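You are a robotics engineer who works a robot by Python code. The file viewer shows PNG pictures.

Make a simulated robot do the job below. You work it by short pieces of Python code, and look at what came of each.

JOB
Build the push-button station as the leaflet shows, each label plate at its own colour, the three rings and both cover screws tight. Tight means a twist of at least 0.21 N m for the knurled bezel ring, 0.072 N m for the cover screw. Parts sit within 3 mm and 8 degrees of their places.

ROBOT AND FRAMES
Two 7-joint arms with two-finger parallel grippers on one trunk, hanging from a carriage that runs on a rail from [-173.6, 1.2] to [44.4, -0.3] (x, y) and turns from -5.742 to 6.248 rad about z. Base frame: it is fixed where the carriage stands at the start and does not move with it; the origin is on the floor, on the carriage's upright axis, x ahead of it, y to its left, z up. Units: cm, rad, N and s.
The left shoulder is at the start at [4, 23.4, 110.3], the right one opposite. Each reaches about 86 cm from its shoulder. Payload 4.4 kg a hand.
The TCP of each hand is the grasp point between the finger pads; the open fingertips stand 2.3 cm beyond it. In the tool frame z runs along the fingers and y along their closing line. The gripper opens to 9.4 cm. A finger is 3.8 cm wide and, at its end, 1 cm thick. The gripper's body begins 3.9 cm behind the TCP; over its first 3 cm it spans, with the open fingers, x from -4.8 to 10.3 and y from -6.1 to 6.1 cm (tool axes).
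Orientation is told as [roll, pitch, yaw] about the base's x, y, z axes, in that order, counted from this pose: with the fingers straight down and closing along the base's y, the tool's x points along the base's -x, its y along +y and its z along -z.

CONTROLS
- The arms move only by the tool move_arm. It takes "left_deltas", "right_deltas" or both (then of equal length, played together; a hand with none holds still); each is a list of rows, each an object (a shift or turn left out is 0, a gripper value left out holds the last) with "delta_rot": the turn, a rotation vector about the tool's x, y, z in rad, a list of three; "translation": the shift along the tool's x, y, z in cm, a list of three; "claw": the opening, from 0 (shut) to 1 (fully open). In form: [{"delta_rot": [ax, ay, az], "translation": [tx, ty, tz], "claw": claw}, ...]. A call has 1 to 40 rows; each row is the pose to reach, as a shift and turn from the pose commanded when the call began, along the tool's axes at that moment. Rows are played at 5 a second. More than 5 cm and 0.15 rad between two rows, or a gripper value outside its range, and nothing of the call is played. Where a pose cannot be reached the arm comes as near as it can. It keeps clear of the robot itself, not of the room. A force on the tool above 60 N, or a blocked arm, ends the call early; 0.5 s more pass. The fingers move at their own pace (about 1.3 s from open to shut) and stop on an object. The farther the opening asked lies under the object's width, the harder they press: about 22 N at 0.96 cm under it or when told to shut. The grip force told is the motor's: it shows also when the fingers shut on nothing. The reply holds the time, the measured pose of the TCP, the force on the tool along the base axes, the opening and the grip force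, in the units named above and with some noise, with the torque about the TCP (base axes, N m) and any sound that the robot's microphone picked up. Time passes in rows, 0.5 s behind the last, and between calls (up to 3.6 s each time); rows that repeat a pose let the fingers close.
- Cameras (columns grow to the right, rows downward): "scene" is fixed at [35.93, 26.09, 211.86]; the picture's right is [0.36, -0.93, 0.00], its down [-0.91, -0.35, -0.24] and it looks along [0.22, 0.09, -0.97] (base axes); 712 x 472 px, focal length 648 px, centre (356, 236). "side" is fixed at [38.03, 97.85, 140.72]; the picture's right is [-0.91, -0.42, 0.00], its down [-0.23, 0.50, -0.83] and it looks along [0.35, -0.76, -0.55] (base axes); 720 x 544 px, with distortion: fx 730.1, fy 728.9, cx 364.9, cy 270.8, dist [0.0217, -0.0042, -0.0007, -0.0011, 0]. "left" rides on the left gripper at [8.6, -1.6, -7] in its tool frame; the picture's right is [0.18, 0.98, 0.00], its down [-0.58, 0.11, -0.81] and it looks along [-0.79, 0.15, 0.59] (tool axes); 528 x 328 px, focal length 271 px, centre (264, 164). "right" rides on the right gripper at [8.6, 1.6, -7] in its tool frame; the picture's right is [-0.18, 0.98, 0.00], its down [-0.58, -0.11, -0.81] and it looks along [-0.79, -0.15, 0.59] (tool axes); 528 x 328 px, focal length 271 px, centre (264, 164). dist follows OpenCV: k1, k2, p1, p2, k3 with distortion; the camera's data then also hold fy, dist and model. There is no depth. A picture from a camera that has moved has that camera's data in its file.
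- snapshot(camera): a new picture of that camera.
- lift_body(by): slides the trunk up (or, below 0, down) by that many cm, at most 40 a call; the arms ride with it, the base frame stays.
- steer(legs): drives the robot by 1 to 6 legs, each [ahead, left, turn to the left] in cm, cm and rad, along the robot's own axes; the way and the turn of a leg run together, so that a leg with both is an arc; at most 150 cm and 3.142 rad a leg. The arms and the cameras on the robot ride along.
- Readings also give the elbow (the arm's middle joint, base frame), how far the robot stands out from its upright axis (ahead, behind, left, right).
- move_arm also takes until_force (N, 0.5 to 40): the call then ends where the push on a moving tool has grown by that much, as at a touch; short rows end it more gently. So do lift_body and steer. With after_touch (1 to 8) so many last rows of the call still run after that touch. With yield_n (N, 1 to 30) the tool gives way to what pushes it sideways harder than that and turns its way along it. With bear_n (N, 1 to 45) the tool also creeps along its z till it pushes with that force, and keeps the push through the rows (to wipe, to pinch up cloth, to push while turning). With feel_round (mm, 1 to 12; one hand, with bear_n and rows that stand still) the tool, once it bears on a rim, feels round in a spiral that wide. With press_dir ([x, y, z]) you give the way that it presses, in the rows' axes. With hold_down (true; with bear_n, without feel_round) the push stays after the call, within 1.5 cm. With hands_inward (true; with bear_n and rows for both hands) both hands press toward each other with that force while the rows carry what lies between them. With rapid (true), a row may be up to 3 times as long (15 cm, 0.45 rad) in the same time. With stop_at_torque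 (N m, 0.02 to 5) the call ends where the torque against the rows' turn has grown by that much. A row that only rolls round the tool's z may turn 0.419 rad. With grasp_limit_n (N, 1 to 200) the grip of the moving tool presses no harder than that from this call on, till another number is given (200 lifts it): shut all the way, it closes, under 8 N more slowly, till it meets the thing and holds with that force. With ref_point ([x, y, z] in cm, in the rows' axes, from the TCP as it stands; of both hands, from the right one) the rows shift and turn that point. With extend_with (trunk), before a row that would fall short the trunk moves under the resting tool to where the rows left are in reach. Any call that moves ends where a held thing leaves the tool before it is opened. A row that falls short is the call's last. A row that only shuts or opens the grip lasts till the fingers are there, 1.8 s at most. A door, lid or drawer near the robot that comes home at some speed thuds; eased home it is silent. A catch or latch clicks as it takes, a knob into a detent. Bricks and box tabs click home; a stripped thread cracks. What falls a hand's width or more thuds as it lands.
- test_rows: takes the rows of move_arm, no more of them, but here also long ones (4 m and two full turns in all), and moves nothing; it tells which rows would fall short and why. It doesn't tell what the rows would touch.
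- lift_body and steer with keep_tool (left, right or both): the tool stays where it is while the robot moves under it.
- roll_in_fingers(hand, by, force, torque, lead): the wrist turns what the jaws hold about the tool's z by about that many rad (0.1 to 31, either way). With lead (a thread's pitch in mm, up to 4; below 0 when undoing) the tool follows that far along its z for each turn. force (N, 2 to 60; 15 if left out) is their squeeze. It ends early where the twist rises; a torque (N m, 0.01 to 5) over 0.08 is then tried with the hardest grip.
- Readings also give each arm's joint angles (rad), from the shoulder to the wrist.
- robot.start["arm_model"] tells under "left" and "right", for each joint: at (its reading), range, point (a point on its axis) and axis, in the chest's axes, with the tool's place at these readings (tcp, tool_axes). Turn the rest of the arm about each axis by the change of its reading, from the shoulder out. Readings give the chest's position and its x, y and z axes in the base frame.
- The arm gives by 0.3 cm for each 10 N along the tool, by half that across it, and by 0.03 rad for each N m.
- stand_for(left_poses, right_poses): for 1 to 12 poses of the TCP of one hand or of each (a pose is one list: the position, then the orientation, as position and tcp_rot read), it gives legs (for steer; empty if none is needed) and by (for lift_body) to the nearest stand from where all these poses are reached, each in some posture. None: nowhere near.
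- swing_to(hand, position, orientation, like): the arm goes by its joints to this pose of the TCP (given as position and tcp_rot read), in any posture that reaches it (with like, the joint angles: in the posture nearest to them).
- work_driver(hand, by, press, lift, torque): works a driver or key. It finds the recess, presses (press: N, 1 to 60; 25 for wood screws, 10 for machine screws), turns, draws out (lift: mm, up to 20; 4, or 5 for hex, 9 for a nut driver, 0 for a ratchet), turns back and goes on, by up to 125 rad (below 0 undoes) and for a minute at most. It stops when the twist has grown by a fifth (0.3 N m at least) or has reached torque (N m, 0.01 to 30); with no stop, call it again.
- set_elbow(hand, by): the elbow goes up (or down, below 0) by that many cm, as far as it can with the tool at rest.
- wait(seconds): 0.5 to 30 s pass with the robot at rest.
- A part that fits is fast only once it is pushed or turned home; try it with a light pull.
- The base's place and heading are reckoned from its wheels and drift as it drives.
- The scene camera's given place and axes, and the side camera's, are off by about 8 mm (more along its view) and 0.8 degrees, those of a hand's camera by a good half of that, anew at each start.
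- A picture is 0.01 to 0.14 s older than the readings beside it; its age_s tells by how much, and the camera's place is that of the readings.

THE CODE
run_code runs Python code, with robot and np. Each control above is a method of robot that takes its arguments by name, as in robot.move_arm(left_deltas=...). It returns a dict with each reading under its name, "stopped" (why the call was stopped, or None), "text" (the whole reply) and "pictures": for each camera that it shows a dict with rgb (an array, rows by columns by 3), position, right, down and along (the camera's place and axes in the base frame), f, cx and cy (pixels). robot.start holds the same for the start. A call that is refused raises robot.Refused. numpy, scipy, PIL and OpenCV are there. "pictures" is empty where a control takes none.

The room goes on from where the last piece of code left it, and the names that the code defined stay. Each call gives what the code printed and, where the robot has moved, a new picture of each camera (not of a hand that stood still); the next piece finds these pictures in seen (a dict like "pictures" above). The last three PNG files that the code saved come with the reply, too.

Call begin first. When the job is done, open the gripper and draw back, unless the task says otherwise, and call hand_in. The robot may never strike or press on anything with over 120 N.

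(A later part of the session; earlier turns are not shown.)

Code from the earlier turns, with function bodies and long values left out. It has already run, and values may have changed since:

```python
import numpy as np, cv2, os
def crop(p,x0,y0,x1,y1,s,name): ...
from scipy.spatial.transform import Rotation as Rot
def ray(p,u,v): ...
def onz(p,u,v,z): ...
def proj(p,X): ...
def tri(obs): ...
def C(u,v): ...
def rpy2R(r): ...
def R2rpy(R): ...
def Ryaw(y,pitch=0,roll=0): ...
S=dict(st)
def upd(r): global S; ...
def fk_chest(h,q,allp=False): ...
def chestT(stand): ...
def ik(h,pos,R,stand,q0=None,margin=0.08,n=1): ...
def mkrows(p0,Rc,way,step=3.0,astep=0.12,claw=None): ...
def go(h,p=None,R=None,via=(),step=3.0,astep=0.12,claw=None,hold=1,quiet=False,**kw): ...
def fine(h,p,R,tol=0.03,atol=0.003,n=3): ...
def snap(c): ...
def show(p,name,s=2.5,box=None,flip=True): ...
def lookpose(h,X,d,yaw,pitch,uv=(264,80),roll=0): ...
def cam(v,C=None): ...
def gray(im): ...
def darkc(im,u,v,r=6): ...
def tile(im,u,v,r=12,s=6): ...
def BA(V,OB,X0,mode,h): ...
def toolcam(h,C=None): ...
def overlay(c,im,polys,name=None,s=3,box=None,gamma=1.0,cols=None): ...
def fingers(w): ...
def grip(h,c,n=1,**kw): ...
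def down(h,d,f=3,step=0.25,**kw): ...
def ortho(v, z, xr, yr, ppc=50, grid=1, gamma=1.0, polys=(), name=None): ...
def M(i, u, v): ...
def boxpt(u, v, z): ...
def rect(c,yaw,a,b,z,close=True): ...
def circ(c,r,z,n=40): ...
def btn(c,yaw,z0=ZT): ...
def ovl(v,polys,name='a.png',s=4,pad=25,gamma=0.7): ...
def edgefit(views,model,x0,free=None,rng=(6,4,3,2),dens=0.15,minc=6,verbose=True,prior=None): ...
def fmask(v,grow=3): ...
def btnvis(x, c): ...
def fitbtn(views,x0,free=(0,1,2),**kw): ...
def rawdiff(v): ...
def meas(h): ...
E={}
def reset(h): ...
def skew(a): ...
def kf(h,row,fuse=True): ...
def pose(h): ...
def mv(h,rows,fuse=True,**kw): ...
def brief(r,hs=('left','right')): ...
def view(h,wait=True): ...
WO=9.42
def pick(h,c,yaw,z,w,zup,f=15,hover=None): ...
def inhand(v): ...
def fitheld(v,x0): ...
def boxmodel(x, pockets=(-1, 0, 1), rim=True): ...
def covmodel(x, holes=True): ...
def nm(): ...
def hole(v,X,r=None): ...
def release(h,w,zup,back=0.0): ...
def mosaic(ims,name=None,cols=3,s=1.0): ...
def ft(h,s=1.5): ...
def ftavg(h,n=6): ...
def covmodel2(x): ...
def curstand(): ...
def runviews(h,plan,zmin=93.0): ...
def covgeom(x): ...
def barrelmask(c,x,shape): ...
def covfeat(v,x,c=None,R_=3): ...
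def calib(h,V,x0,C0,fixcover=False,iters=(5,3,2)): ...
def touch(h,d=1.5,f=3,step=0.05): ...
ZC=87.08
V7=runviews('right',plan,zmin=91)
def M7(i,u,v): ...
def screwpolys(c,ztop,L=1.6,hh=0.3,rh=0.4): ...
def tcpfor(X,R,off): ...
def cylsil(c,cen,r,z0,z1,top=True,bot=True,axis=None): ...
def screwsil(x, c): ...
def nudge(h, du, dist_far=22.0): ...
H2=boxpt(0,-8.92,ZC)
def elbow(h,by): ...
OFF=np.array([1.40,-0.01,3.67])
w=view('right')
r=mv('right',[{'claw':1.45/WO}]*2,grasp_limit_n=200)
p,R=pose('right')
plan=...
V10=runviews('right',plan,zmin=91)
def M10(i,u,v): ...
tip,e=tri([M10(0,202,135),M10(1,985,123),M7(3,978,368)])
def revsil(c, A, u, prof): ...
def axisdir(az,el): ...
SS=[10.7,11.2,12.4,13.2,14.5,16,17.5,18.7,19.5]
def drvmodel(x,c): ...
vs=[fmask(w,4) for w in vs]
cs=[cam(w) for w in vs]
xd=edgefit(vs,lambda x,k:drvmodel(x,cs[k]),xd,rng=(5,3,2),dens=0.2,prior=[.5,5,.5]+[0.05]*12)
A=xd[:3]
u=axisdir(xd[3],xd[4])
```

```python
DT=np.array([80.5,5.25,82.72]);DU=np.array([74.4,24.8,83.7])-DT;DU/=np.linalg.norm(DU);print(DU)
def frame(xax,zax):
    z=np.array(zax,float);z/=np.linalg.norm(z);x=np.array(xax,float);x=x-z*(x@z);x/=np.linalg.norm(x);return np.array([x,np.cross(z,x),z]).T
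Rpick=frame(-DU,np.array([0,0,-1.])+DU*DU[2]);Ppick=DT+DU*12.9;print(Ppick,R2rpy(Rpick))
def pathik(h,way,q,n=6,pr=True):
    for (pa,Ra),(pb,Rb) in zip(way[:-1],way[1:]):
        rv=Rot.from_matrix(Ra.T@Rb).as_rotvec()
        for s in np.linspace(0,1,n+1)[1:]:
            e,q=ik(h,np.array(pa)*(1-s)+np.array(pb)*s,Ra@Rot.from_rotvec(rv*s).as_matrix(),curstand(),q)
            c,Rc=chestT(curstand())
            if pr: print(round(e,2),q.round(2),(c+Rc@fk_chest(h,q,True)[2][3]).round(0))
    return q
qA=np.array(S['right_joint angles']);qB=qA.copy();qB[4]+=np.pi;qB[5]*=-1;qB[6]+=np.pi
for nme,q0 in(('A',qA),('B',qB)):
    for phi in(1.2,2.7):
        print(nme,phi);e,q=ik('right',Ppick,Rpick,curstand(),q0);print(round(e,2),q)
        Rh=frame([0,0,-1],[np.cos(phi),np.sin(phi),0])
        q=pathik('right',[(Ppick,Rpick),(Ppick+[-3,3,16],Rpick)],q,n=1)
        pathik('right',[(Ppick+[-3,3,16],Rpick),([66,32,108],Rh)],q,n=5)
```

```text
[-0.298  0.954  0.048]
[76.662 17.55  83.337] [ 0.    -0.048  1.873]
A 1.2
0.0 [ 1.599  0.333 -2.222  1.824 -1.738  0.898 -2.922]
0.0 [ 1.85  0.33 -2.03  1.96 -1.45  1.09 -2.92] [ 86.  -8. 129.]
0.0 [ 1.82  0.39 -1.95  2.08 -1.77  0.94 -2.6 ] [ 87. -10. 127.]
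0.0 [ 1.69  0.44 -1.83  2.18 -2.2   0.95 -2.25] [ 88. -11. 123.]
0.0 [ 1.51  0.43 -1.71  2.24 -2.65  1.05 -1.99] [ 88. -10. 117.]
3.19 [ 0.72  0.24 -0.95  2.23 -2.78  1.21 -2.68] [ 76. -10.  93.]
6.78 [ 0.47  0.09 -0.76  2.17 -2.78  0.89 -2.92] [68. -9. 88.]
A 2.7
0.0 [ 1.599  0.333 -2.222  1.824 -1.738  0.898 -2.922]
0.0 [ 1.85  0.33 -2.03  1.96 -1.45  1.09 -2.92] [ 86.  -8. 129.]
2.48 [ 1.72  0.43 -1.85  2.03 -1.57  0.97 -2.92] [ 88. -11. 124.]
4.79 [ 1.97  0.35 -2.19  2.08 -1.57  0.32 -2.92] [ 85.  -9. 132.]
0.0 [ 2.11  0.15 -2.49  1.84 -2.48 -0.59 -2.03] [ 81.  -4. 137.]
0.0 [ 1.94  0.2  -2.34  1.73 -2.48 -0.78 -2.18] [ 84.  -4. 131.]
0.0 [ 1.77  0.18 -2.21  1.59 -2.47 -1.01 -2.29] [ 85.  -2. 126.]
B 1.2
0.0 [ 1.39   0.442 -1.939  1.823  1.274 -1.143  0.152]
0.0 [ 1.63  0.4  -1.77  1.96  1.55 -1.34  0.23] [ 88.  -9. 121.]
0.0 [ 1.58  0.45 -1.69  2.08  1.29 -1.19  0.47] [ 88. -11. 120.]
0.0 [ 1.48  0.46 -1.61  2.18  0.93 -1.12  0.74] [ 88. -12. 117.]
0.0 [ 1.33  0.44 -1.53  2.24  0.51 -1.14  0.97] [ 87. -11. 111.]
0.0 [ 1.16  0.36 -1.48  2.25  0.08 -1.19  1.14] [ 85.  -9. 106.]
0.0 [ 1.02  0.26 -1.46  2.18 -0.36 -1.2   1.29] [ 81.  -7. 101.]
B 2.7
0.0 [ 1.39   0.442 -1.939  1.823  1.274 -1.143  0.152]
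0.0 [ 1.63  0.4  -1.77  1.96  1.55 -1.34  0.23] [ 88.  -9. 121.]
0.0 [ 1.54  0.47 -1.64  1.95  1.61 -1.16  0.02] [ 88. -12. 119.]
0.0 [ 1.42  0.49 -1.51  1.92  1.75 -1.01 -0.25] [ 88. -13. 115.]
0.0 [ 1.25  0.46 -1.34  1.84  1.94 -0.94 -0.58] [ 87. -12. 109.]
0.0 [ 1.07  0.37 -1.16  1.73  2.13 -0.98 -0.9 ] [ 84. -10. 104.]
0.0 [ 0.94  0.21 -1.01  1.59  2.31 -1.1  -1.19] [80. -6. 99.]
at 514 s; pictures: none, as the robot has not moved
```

```python
go('right',[71,20,110],Ryaw(1.2),quiet=True)
qA=np.array(S['right_joint angles']);qB=qA.copy();qB[4]+=np.pi;qB[5]*=-1;qB[6]+=np.pi
e,q=ik('right',[71,20,110],Ryaw(1.5),curstand(),qB);print(qA,q,S['right_elbow'])
r=upd(robot.swing_to(hand='right',position=[71,20,110],orientation=[0,0,1.5],like=[float(a) for a in q]));reset('right');brief(r);print(S['right_joint angles'],S['right_elbow'],S['chest position'])
```

```text
[ 1.782  0.374 -1.593  1.99  -1.372  1.539 -2.178] [ 1.763  0.373 -1.577  1.99   1.761 -1.556  0.669] [86.58, -8.71, 126.85]
t=520.5 stopped=no
 left: p=[55.03, 66.02, 103.01] est=[ 55.01  66.   103.  ] rot=[-0.002, 0.004, 0.6] F=[-0.1, 0.5, -0.6] mean=None T=[0.02, 0.03, -0.02] w=0.0 g=12.2
 right: p=[70.99, 20.1, 109.94] est=[ 70.99  20.1  109.94] rot=[0.0, 0.002, 1.502] F=[0.0, 0.7, 0.1] mean=None T=[0.01, 0.0, 0.03] w=9.38 g=0.1
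[1.744, 0.372, -1.559, 1.986, 1.751, -1.576, 0.665] [86.87, -8.6, 125.53] [35.36, -0.26, 119.25]
at 520 s; pictures: scene, right, side
```

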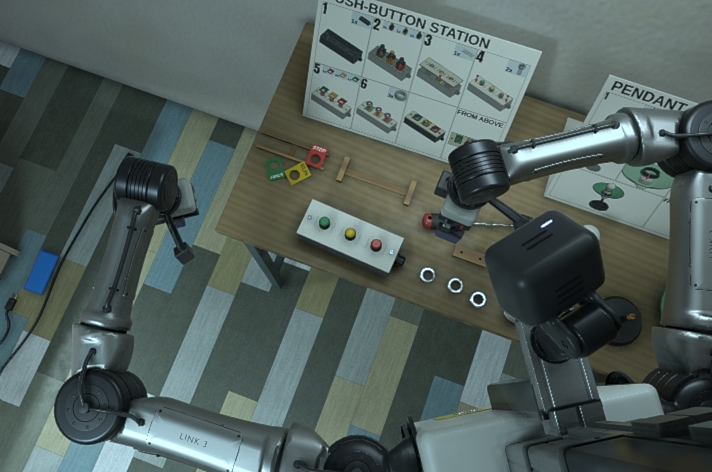

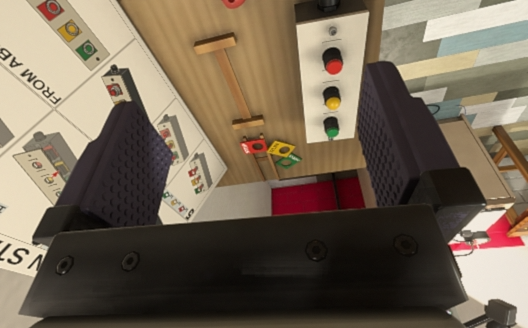

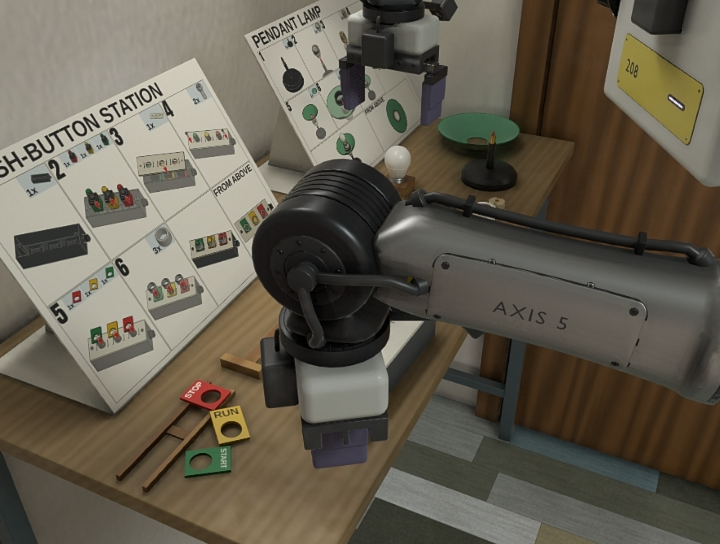

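```python
Pp=DT+DU*12.9-Rpick[:,2]*1.15
go('right',Pp+[0,0,10],Rpick,claw=5.2/WO,quiet=True)
go('right',Pp+[0,0,5],Rpick,quiet=True)
v0=view('right')
go('right',Pp,Rpick,step=0.4,until_force=3)
v=view('right');print(S['right_elbow'],S['right_joint angles'])
PROF=list(zip([10.2]+SS+[20.3],[1.0]+list(xd[6:])+[1.2]))
def drvpolys(c,A,u): return revsil(c,A,u,[(0,0.1),(0.6,0.3),(10,0.3)])+revsil(c,A,u,PROF)
mosaic([ovl(w,drvpolys(cam(w),DT,DU),None,s=3,pad=40) for w in (v0,v)],cols=2)
```

```text
t=526.6 stopped=no
 right: p=[76.67, 17.58, 84.44] est=[76.68 17.53 84.47] rot=[-0.003, -0.052, 1.869] F=[-0.7, 0.0, -0.6] mean=None T=[0.01, -0.02, 0.03] w=5.23 g=0.1
[87.1, -12.83, 110.36] [1.358, 0.476, -1.829, 1.866, 1.264, -1.243, 0.141]
at 527 s; pictures: scene, right, side, p042.png
```

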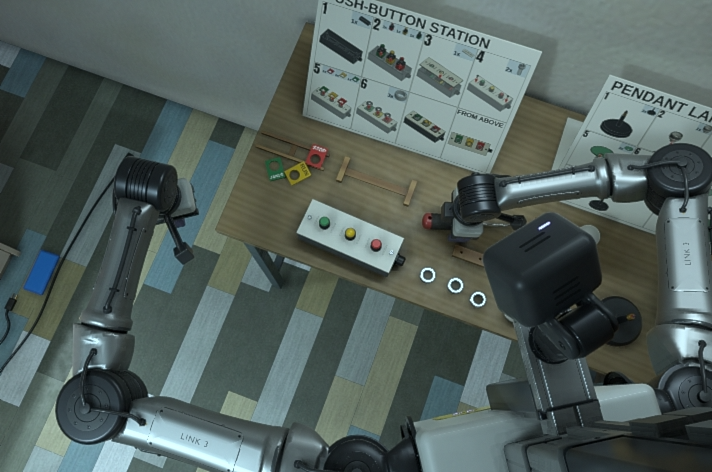

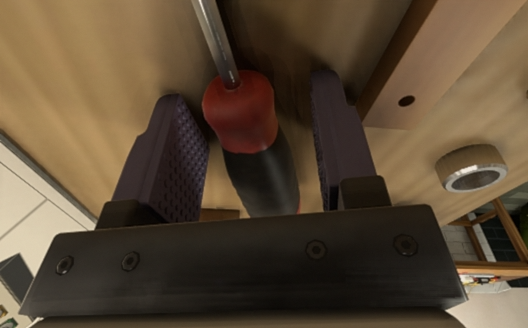

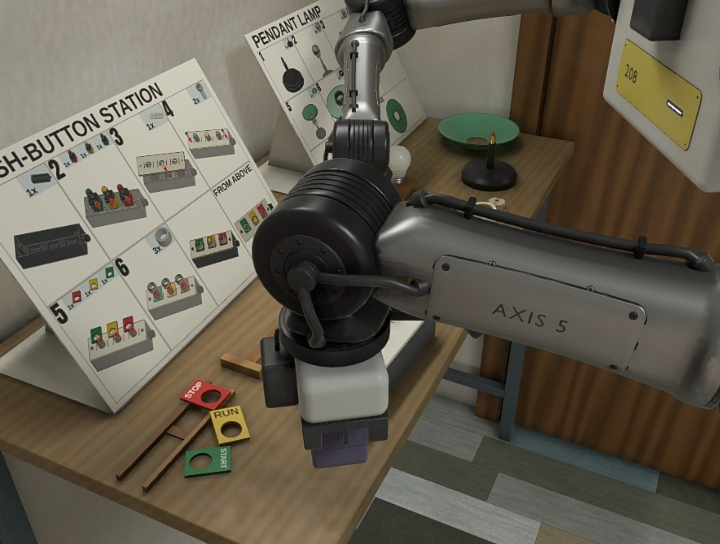

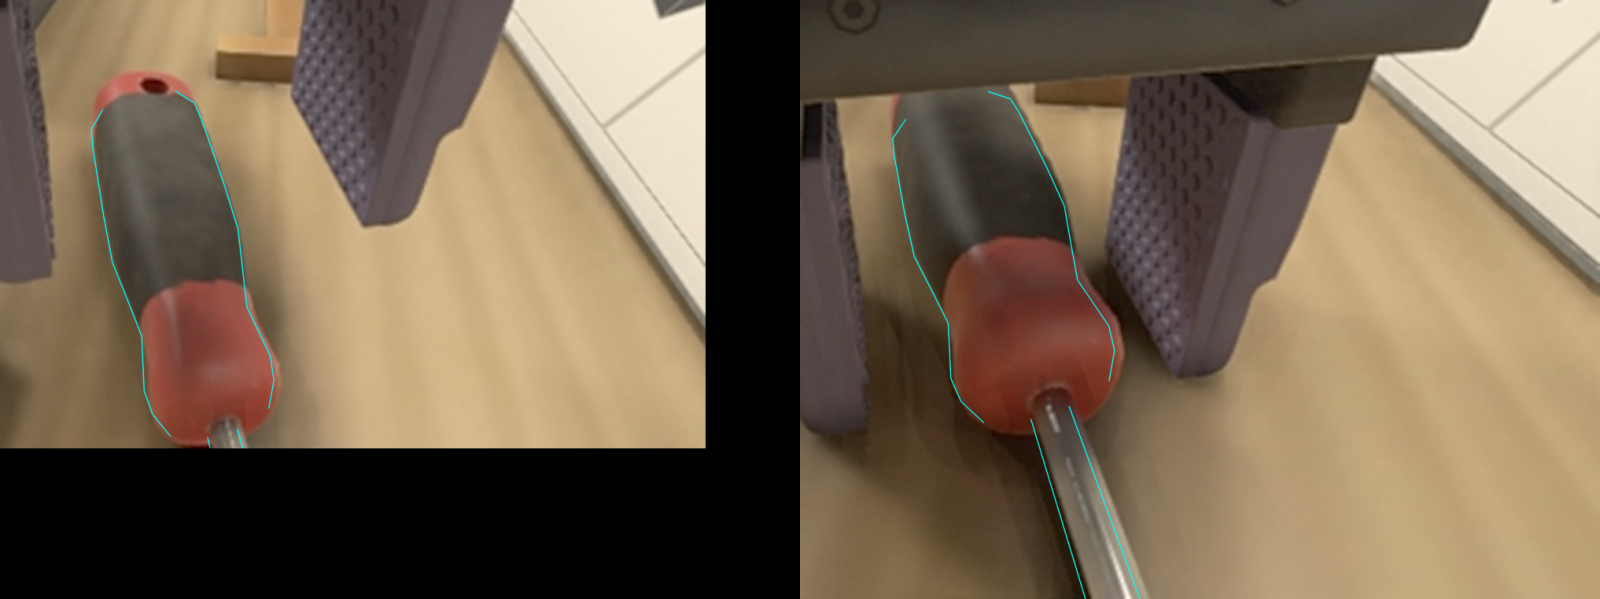

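```python
r=mv('right',[{'claw':0.0}]*2,grasp_limit_n=200);brief(r,('right',))
PICK=pose('right');v0=view('right')
go('right',Pp+[0,0,3],Rpick,step=0.6)
v1=view('right');print(ftavg('right'))
def toolpolys(h,A,u): return drvpolys(toolcam(h),np.array(A,float),np.array(u,float))
mosaic([overlay(toolcam('right'),w['rgb'],toolpolys('right',[12.9,0,1.15],[-1,0,0]),None,s=3,box=(130,0,380,220),gamma=0.7)[::-1,::-1] for w in (v0,v1)],cols=2)
```

```text
t=528.3 stopped=no
 right: p=[76.66, 17.58, 84.44] est=[76.68 17.53 84.47] rot=[0.002, -0.051, 1.869] F=[-0.2, -0.5, 0.1] mean=[0.23, 0.17, 0.13] T=[-0.01, 0.02, -0.03] w=3.12 g=22.0
t=530.4 stopped=no
 right: p=[76.61, 17.48, 87.49] est=[76.66 17.49 87.49] rot=[0.002, -0.051, 1.869] F=[-0.3, 0.5, -0.6] mean=None T=[0.01, 0.02, 0.01] w=3.12 g=22.0
(array([-0.125,  0.037, -0.86 ]), array([ 0.008, -0.01 , -0.   ]))
at 534 s; pictures: scene, right, side, p043.png
```

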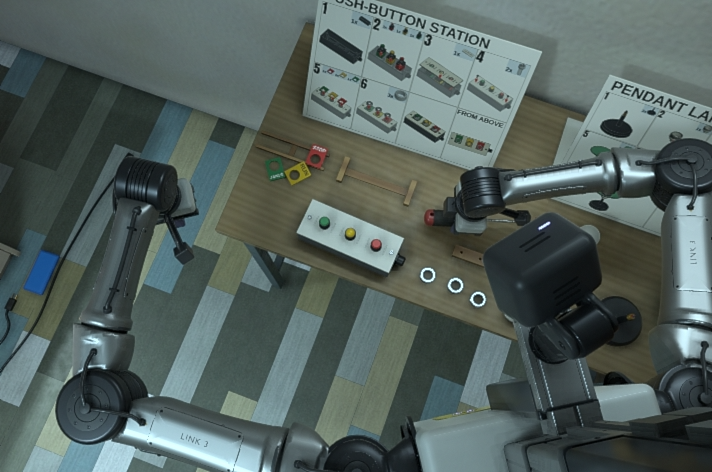

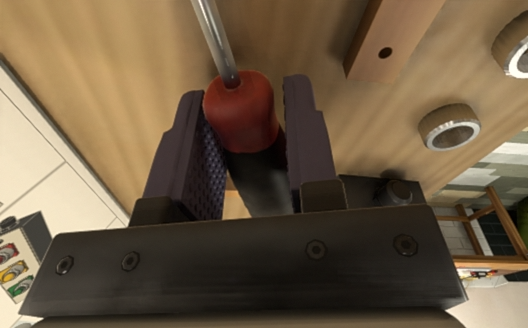

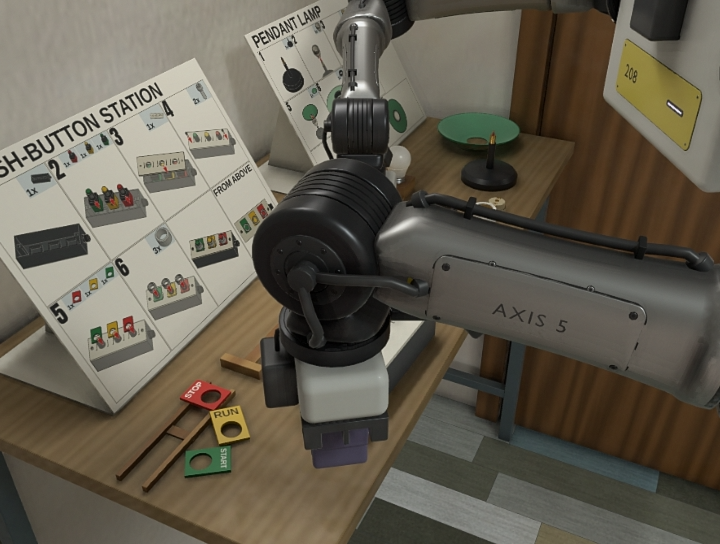

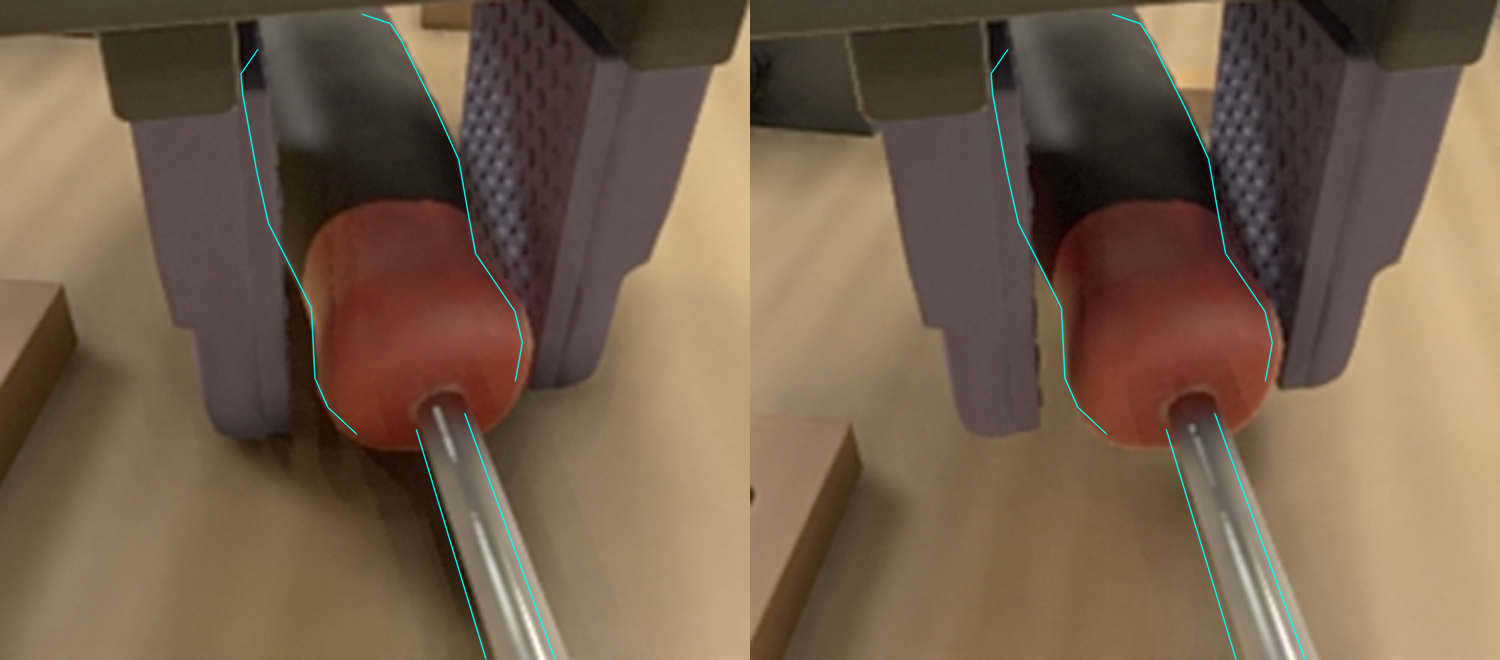

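```python
phi=1.2
Rh=frame([0,0,-1],[np.cos(phi),np.sin(phi),0]);Ph=np.array([66,32,108.])
Pa=Pp+[-3,3,18]
go('right',Pa,Rpick,via=[(Pp+[0,0,10],Rpick)],step=2,quiet=True);print(S['right_elbow'],S['right_joint angles'])
rv=Rot.from_matrix(Rpick.T@Rh).as_rotvec()
HPATH=[(Pa+(Ph-Pa)*s,Rpick@Rot.from_rotvec(rv*s).as_matrix()) for s in(0.25,0.5,0.75,1.0)]
for p,R in HPATH:
    r=go('right',p,R,astep=0.08,quiet=True);print(S['right_elbow'],S['right_joint angles'],E['right']['inn'])
    if S['right_elbow'][2]<112: elbow('right',8)
```

```text
[87.68, -10.21, 120.14] [1.623, 0.417, -1.623, 1.965, 1.593, -1.475, 0.229]
[87.84, -11.65, 118.71] [1.553, 0.457, -1.574, 2.105, 1.267, -1.246, 0.504] [-0.069 -0.003 -0.004 -0.005  0.001 -0.002]
[87.68, -11.41, 114.07] [1.422, 0.456, -1.517, 2.224, 0.778, -1.154, 0.841] [-0.019 -0.029 -0.053  0.006  0.002  0.002]
[85.65, -9.81, 107.83] [1.234, 0.382, -1.475, 2.257, 0.223, -1.18, 1.103] [ 0.09  -0.104 -0.061 -0.     0.003  0.001]
None [87.16, -8.6, 115.64] [1.497, 0.377, -1.709, 2.26, 0.216, -1.129, 1.381] [ 0.065 -0.088 -0.059]
[84.59, -5.0, 107.85] [1.295, 0.253, -1.676, 2.192, -0.316, -1.302, 1.552] [-0.03  -0.17   0.     0.    -0.002  0.003]
None [85.12, -2.4, 117.14] [1.548, 0.201, -1.897, 2.196, -0.265, -1.382, 1.826] [-0.026 -0.154 -0.05 ]
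at 545 s; pictures: scene, right, side
```

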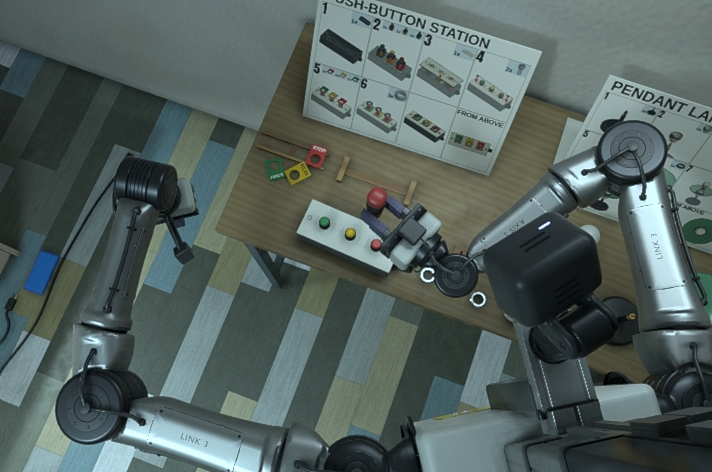

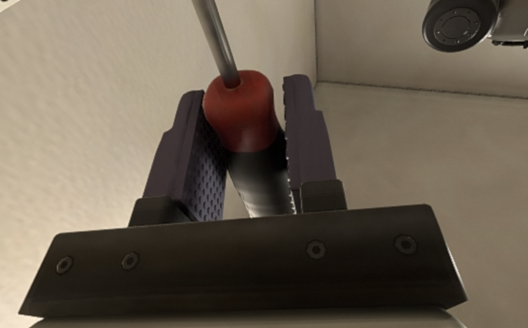

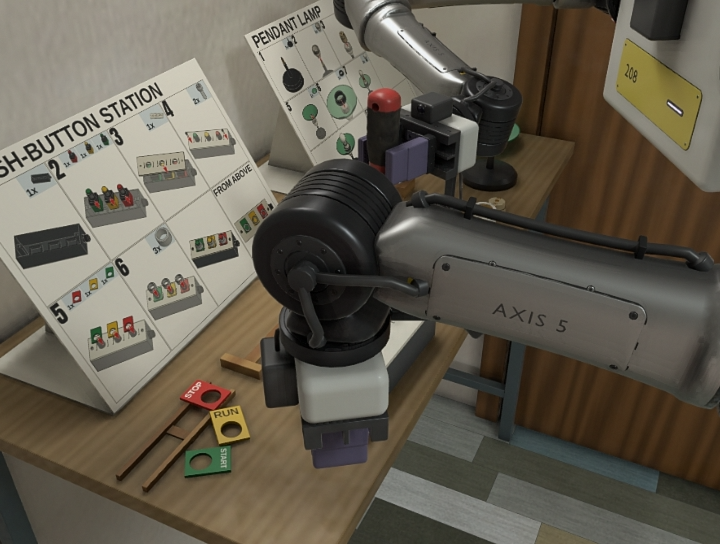

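```python
pr,Rr=pose('right');A0=pr+Rr@np.array([12.9,0,1.15]);U0=-Rr[:,0];mid=A0+U0*10
go('left',[56,55,108],Ryaw(-0.2,-0.2),claw=1,quiet=True,grasp_limit_n=200)
plan=[(mid,30,-0.37,-0.45,(264,100)),(mid,30,-1.1,-0.45,(264,100)),(mid,30,-1.94,-0.45,(264,100))]
for X,d,y,pt,uv in plan: print(lookpose('left',X,d,y,pt,uv)[0])
V11=runviews('left',plan,zmin=98)
mosaic([ovl(w,drvpolys(cam(w),A0,U0),None,s=4,pad=25) for w in V11],cols=3)
```

```text
[ 50.561  37.68  115.284]
[ 57.701  47.059 115.284]
[ 71.044  48.872 115.284]
skip [ 66.403  33.027 105.101] -0.37 -0.45 2.0168084695994684
at 554 s; pictures: scene, right, left, side, p044.png
```

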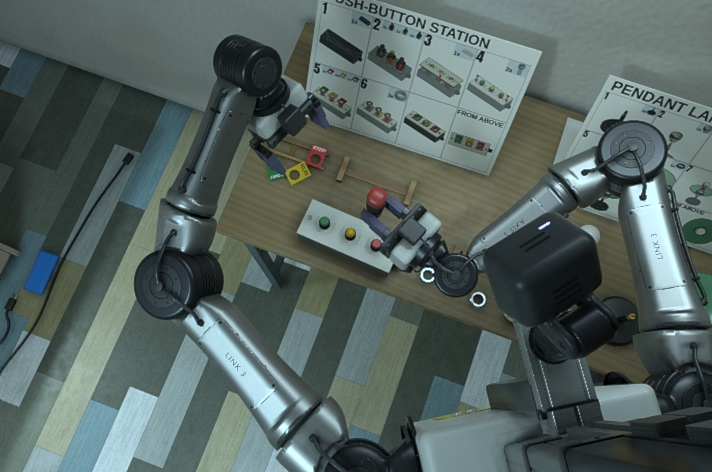

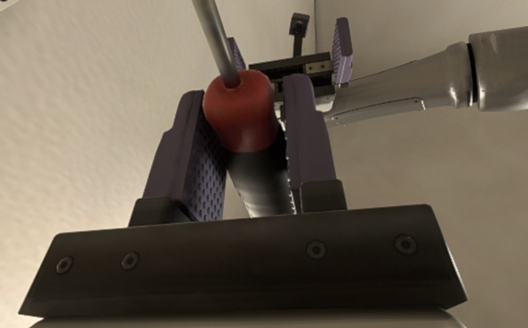

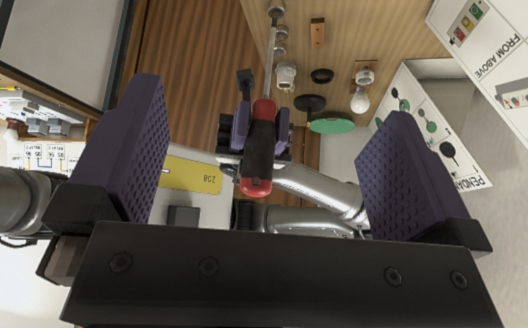

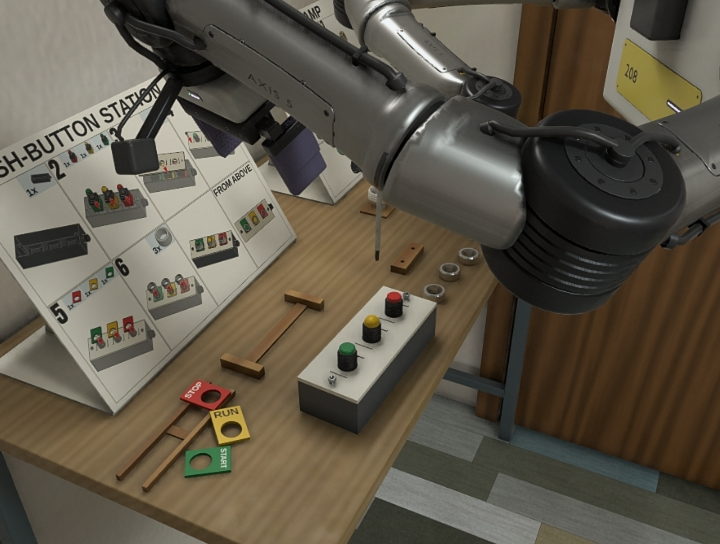

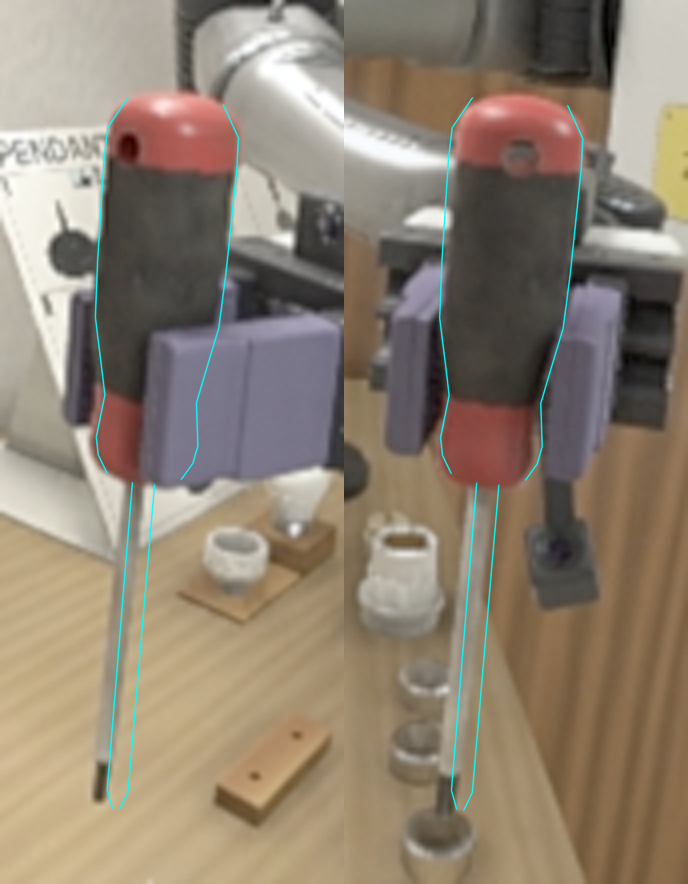

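```python
def ovlmap(v,polys,s,pad):
    c=cam(v);uv=np.concatenate([np.atleast_2d(proj(c,np.array(p,float))) for p in polys]);im=v['rgb']
    b=[int(a) for a in [*(uv.min(0)-pad),*(uv.max(0)+pad)]];b=[max(0,b[0]),max(0,b[1]),min(im.shape[1],b[2]),min(im.shape[0],b[3])]
    return lambda x,y:(c,b[2]-(x+.5)/s-.5,b[3]-(y+.5)/s-.5)
m=[ovlmap(w,drvpolys(cam(w),A0,U0),4,25) for w in V11]
tipP,e1=tri([m[0](98,803),m[1](442-344,815)])
neckP,e2=tri([m[0](129,487),m[1](480-344,488)])
capP,e3=tri([m[0](173,140),m[1](519-344,143)])
print(tipP,e1,neckP,e2,capP,e3);U1=(capP-tipP)/np.linalg.norm(capP-tipP);print(U1,Rr.T@U1,Rr.T@(tipP-pr))
cs=[cam(w) for w in V11]
def dm(x,k):
    u=np.array([x[3],x[4],1]);u/=np.linalg.norm(u)
    return revsil(cs[k],x[:3],u,[(0.3,0.2),(1.2,0.22)])+revsil(cs[k],x[:3],u,[(1.6,0.3),(9,0.3)])+revsil(cs[k],x[:3],u,[(15.5,x[5]),(19.3,x[5])])
xx=edgefit(V11,dm,[*tipP,U1[0],U1[1],1.62],free=[0,1,3,4,5],rng=(2,1.5),dens=0.15)
A1=xx[:3];U1=np.array([xx[3],xx[4],1]);U1/=np.linalg.norm(U1);print(A1,U1,Rr.T@U1,Rr.T@(A1+U1*17.5-pr))
mosaic([ovl(w,drvpolys(cam(w),A1,U1),None,s=5,pad=25) for w in V11],cols=3)
```

```text
[66.945 33.159 95.074] [0.0, 0.0] [ 66.65   33.299 105.044] [0.05, 0.05] [ 66.335  33.073 114.378] [0.03, 0.03]
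[-0.032 -0.004  0.999] [-1.     0.028 -0.015] [12.927 -0.455  1.466]
fit [66.925 33.166 95.074 -0.035  0.     1.639] n 317 med 0.21 inl 0.91
[66.925 33.166 95.074] [-0.035  0.     0.999] [-0.999  0.033 -0.012] [-4.563  0.143  1.255]
at 554 s; pictures: p045.png
```

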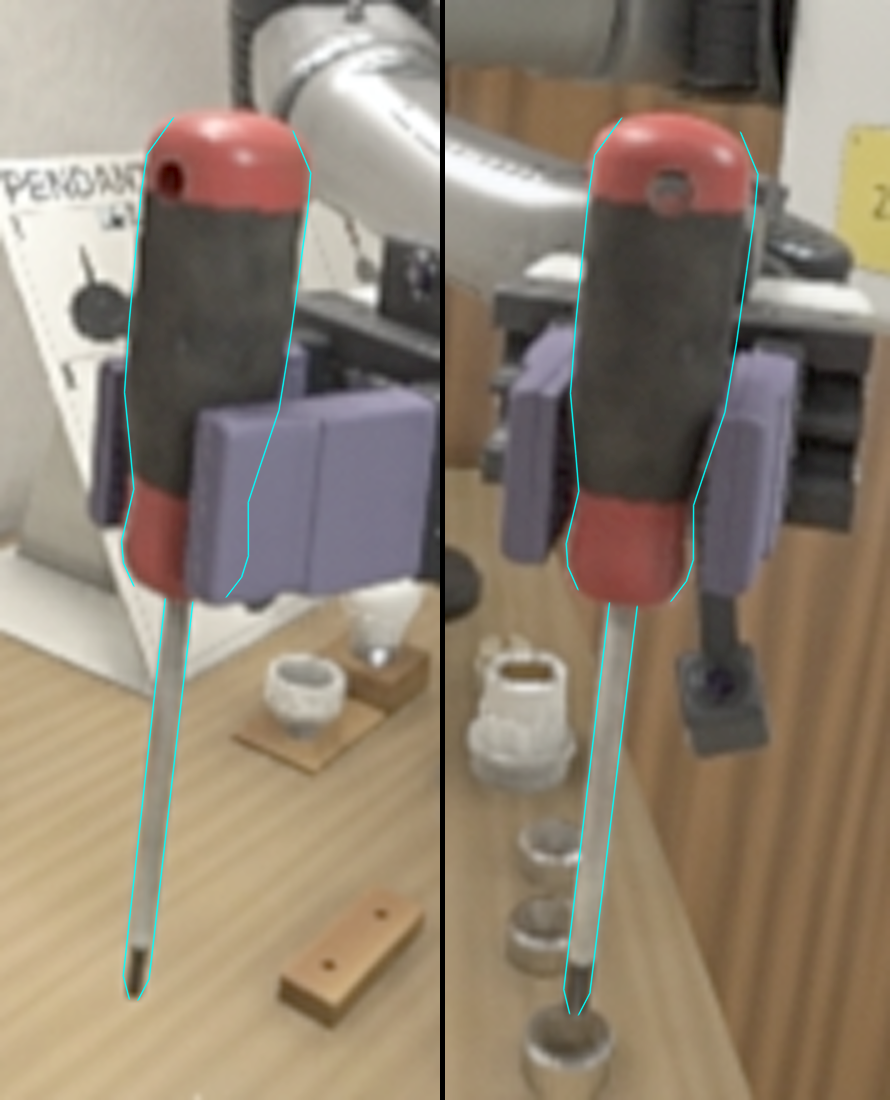

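```python
U1=np.array([-0.033,-0.002,1]);U1/=np.linalg.norm(U1);A1=np.array([66.91,33.17,95.07])
RL=frame(Rr[:,2],-U1);PL=A1+U1*17.5;print(R2rpy(RL),PL)
p0,R_=pose('left')
go('left',PL+U1*8,RL,via=[([p0[0],p0[1],122],R_)],claw=5.4/WO,step=2.5)
go('left',PL+U1*6.5,RL,quiet=True)
v0=view('left')
go('left',PL,RL,step=0.5,until_force=3)
v=view('left')
mosaic([ovl(w,drvpolys(cam(w),A1,U1)[2:],None,s=3,pad=60) for w in (v0,v)],cols=2);print(S['left_joint angles'],S['left_elbow'])
```

```text
[ 0.03   0.014 -1.94 ] [ 66.333  33.135 112.56 ]
t=556.7 stopped=no
 left: p=[66.2, 33.18, 120.58] est=[ 66.11  33.14 120.56] rot=[0.033, 0.017, -1.941] F=[0.6, -0.5, 0.0] mean=None T=[-0.01, 0.03, 0.03] w=5.41 g=0.2
t=560.9 stopped=no
 left: p=[66.21, 33.05, 112.48] est=[ 66.3   33.11 112.54] rot=[0.032, 0.015, -1.941] F=[1.1, 0.1, 0.2] mean=None T=[-0.04, 0.01, 0.0] w=5.41 g=0.1
[1.829, 0.656, -1.581, 2.042, 1.792, -1.587, -1.105] [41.53, 55.31, 126.65]
at 561 s; pictures: scene, left, side, p046.png
```

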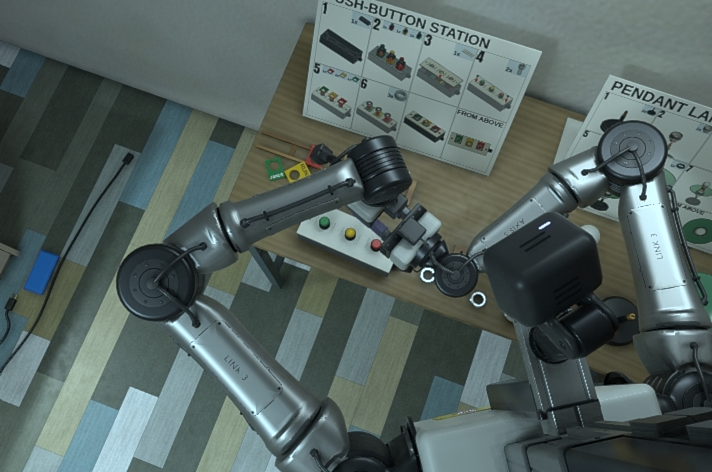

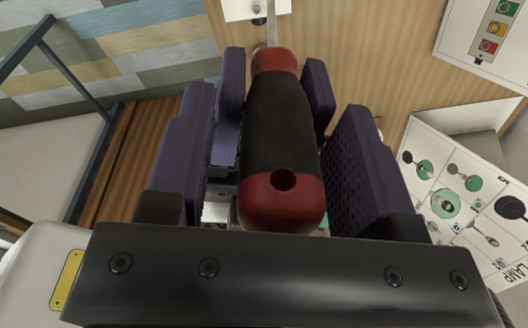

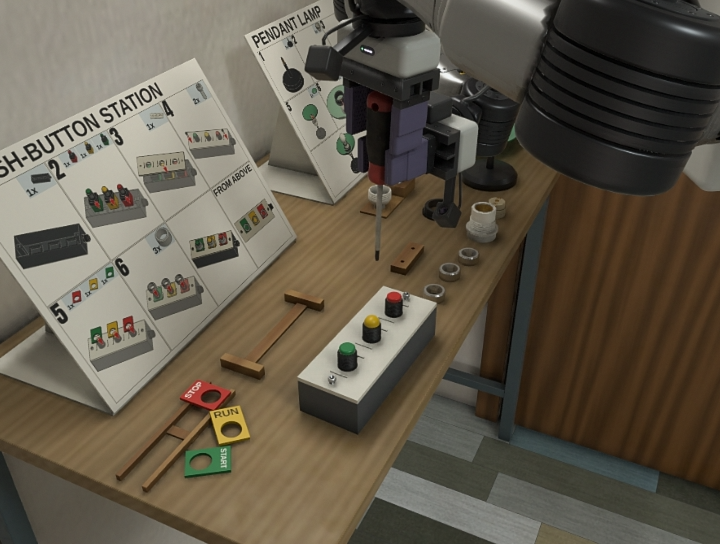

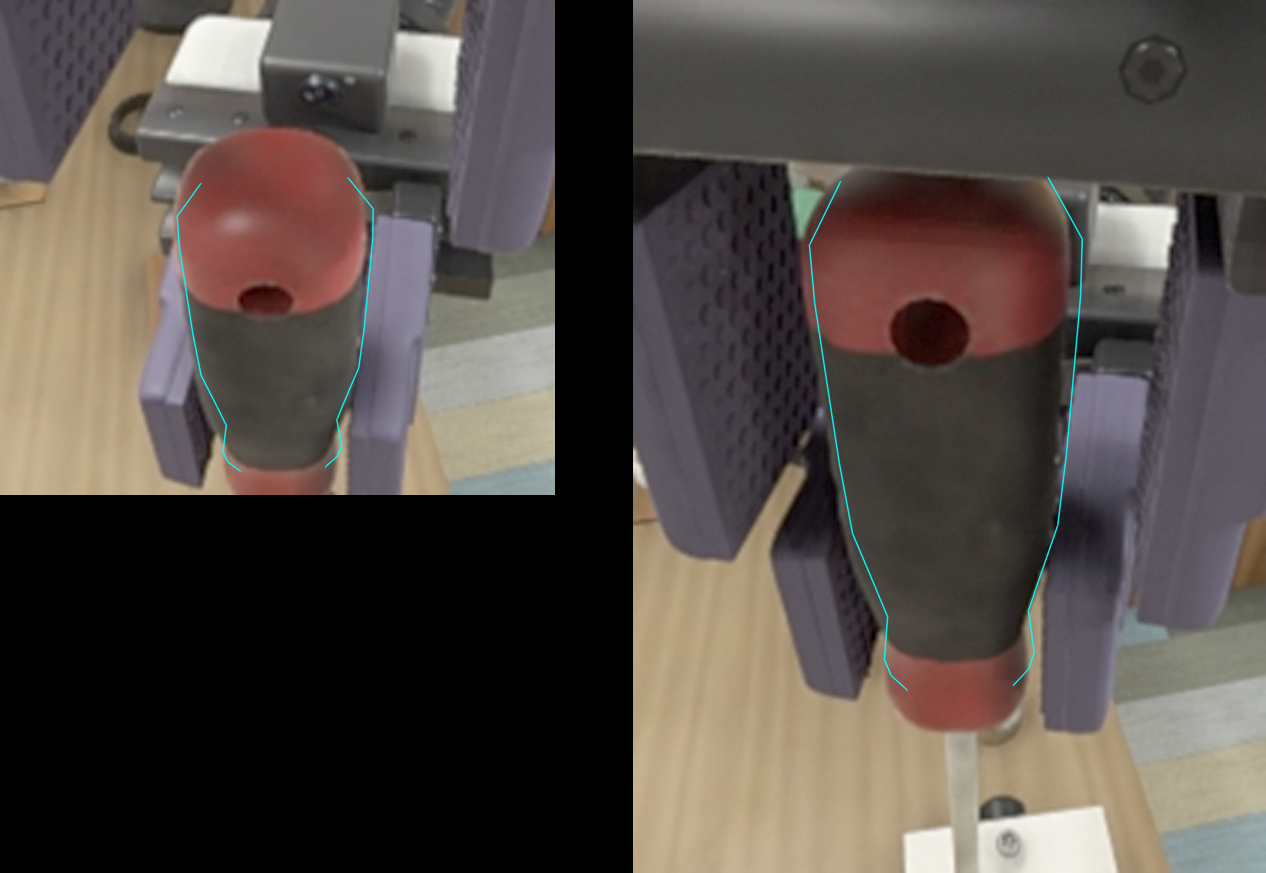

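```python
mv('left',[{'translation':[0,0.11,-0.3]}]*2);mv('left',[{'translation':[0,0,0.3]}]*2)
HAND={'L':pose('left'),'R':pose('right')}
r=mv('left',[{'claw':0.0}]*3,grasp_limit_n=200);brief(r)
v0=view('left')
r=mv('right',[{'claw':5.4/WO}]*2);brief(r)
v1=view('left')
pr,Rr=pose('right');go('right',pr-Rr[:,2]*8,Rr,step=1.5)
v2=view('left')
mosaic([overlay(toolcam('left'),w['rgb'],toolpolys('left',[0,0,17.5],[0,0,-1]),None,s=3,box=(190,0,370,240),gamma=0.7)[::-1,::-1] for w in (v0,v1,v2)],cols=3)
```

```text
t=563.7 stopped=no
 left: p=[66.38, 33.15, 112.56] est=[ 66.4   33.08 112.56] rot=[0.033, 0.015, -1.941] F=[1.2, -0.8, -0.3] mean=[0.67, -0.13, 0.34] T=[-0.01, -0.03, 0.0] w=3.28 g=21.5
 right: p=[65.98, 31.85, 107.96] est=[ 65.99  31.95 108.  ] rot=[-1.657, -1.566, 2.856] F=[-0.3, 0.1, -0.5] mean=[-0.48, 0.29, -0.91] T=[0.0, -0.03, 0.03] w=3.12 g=21.9
t=565.4 stopped=no
 left: p=[66.36, 33.16, 112.53] est=[ 66.4   33.08 112.56] rot=[0.032, 0.015, -1.941] F=[-0.5, 0.4, -0.1] mean=[0.5, -0.05, -0.07] T=[0.02, 0.01, -0.02] w=3.28 g=21.9
 right: p=[65.98, 31.85, 107.96] est=[ 65.99  31.95 108.  ] rot=[-1.66, -1.564, 2.86] F=[-0.1, -0.4, 0.0] mean=[-0.42, 0.09, -0.16] T=[-0.03, 0.0, 0.0] w=5.42 g=0.0
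t=567.7 stopped=no
 right: p=[63.14, 24.59, 107.97] est=[ 63.11  24.52 107.99] rot=[-1.622, -1.565, 2.821] F=[-1.1, -0.7, -0.2] mean=None T=[0.01, -0.01, -0.01] w=5.42 g=0.0
at 568 s; pictures: scene, right, left, side, p047.png
```

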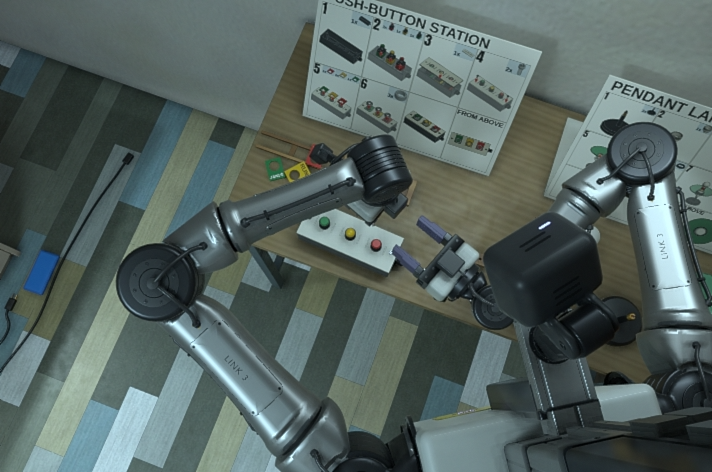

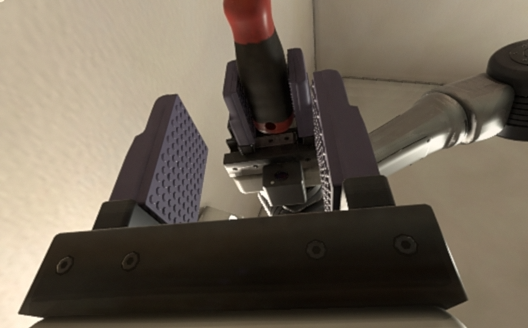

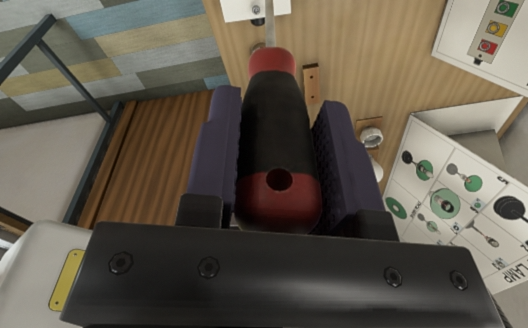

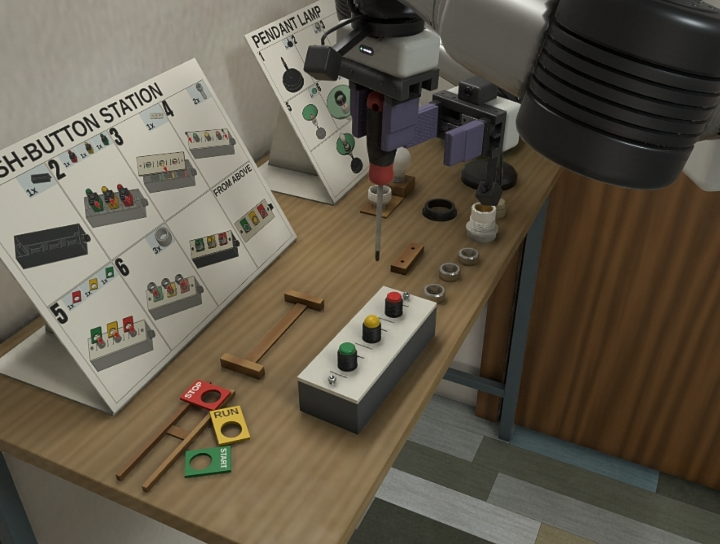

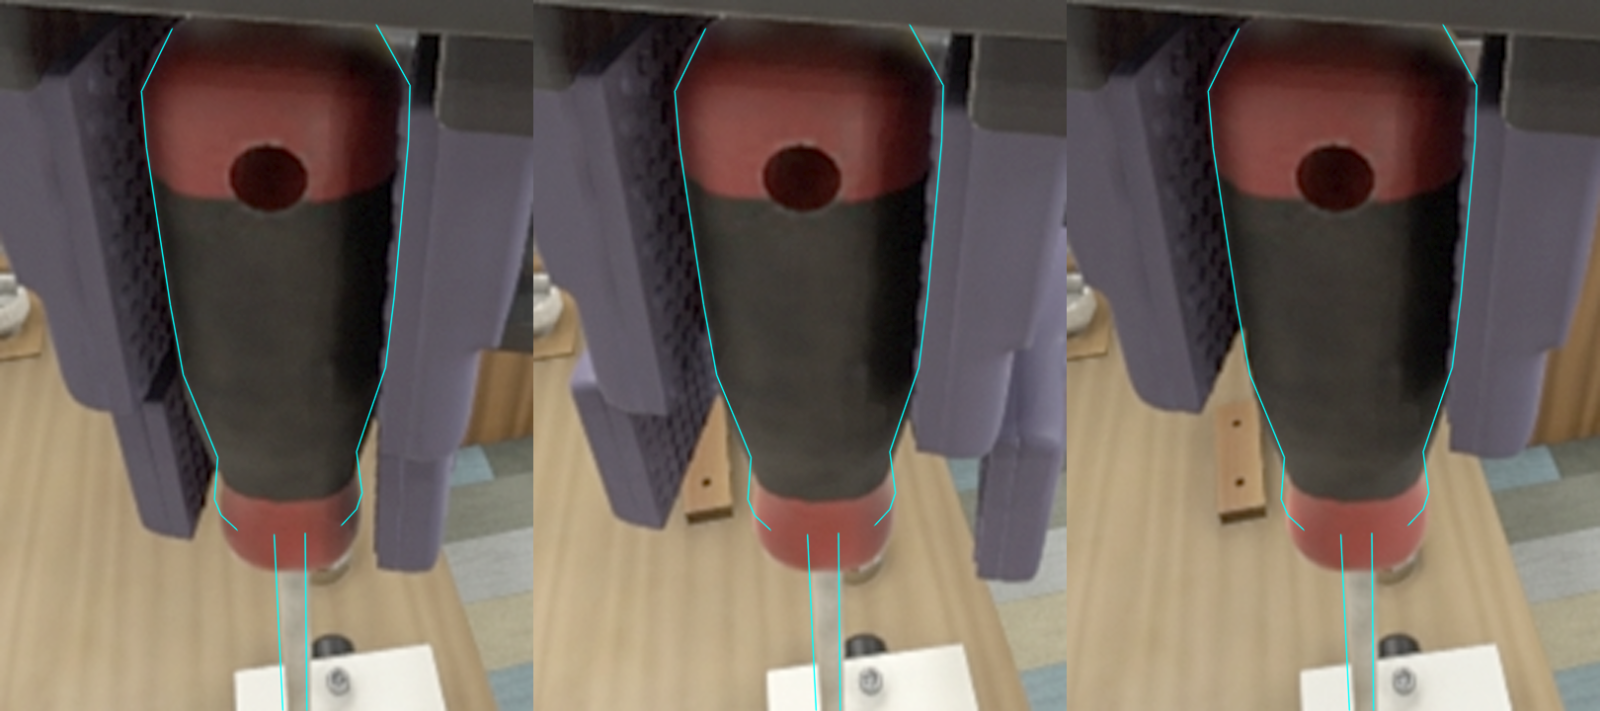

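```python
SH=ZC+0.68   # top of a loose screw's head
tgt=np.r_[H2[:2],SH+1]
pobs,Robs=lookpose('right',tgt,21,2.0,-0.3,(255,140));print(pobs,ik('right',pobs,Robs,curstand(),S['right_joint angles']))
pr,Rr=pose('right')
pathik('right',[(pr,Rr),([68,20,104],Robs),(pobs,Robs)],S['right_joint angles'],n=3);
```

```text
[67.218 20.003 93.337] (np.float64(0.0009240465269801846), array([ 1.62 ,  0.394, -1.937,  2.129,  1.314, -0.969,  0.353]))
1.1 [ 1.98  0.28 -2.17  2.43  0.09 -1.04  1.92] [ 84.  -7. 132.]
0.0 [ 2.31  0.19 -2.37  2.35  0.42 -0.43  1.76] [ 78.  -7. 142.]
0.0 [ 2.24  0.24 -2.27  2.16  1.9  -0.55  0.14] [ 80.  -8. 140.]
0.0 [ 2.2   0.18 -2.33  2.16  1.77 -0.47  0.24] [ 80.  -5. 139.]
0.0 [ 2.14  0.13 -2.39  2.15  1.61 -0.41  0.39] [ 80.  -3. 137.]
0.0 [ 2.04  0.11 -2.4   2.13  1.41 -0.42  0.53] [ 81.  -2. 134.]
at 568 s; pictures: none, as the robot has not moved
```

```python
rv=Rot.from_matrix(Rr.T@Robs).as_rotvec()
way=[(np.array([69.,23.5,106]),Rr@Rot.from_rotvec(rv*0.2).as_matrix()),(np.array([70.,22,102]),Rr@Rot.from_rotvec(rv*0.6).as_matrix()),(np.array([69,20.5,98.]),Robs),(pobs,Robs)]
print(robot.test_rows(right_deltas=mkrows(pr,Rr,way,3,0.1))['text'])
for p,R in way:
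    go('right',p,R,astep=0.09,quiet=True,claw=1);print(S['right_elbow'],S['right_joint angles'],E['right']['inn'])
v=view('right');show(v,nm(),s=3,box=(100,0,420,215))
```

```text
every row is in reach
[88.07, -12.27, 121.1] [1.676, 0.473, -2.012, 2.405, -0.112, -1.122, 1.74] [ 0.05   0.02  -0.08  -0.002  0.004  0.001]
[84.96, -11.06, 132.96] [2.037, 0.38, -2.271, 2.299, 0.438, -0.569, 1.475] [ 0.12   0.05   0.14  -0.001  0.001 -0.002]
[78.46, -2.41, 139.31] [2.203, 0.08, -2.456, 2.115, 1.815, -0.326, 0.195] [-0.07   0.02  -0.06  -0.004 -0.004 -0.001]
[79.23, 0.17, 135.65] [2.1, 0.028, -2.482, 2.128, 1.395, -0.307, 0.6] [-0.148 -0.083 -0.037 -0.001 -0.002 -0.002]
at 575 s; pictures: scene, right, side, p048.png
```

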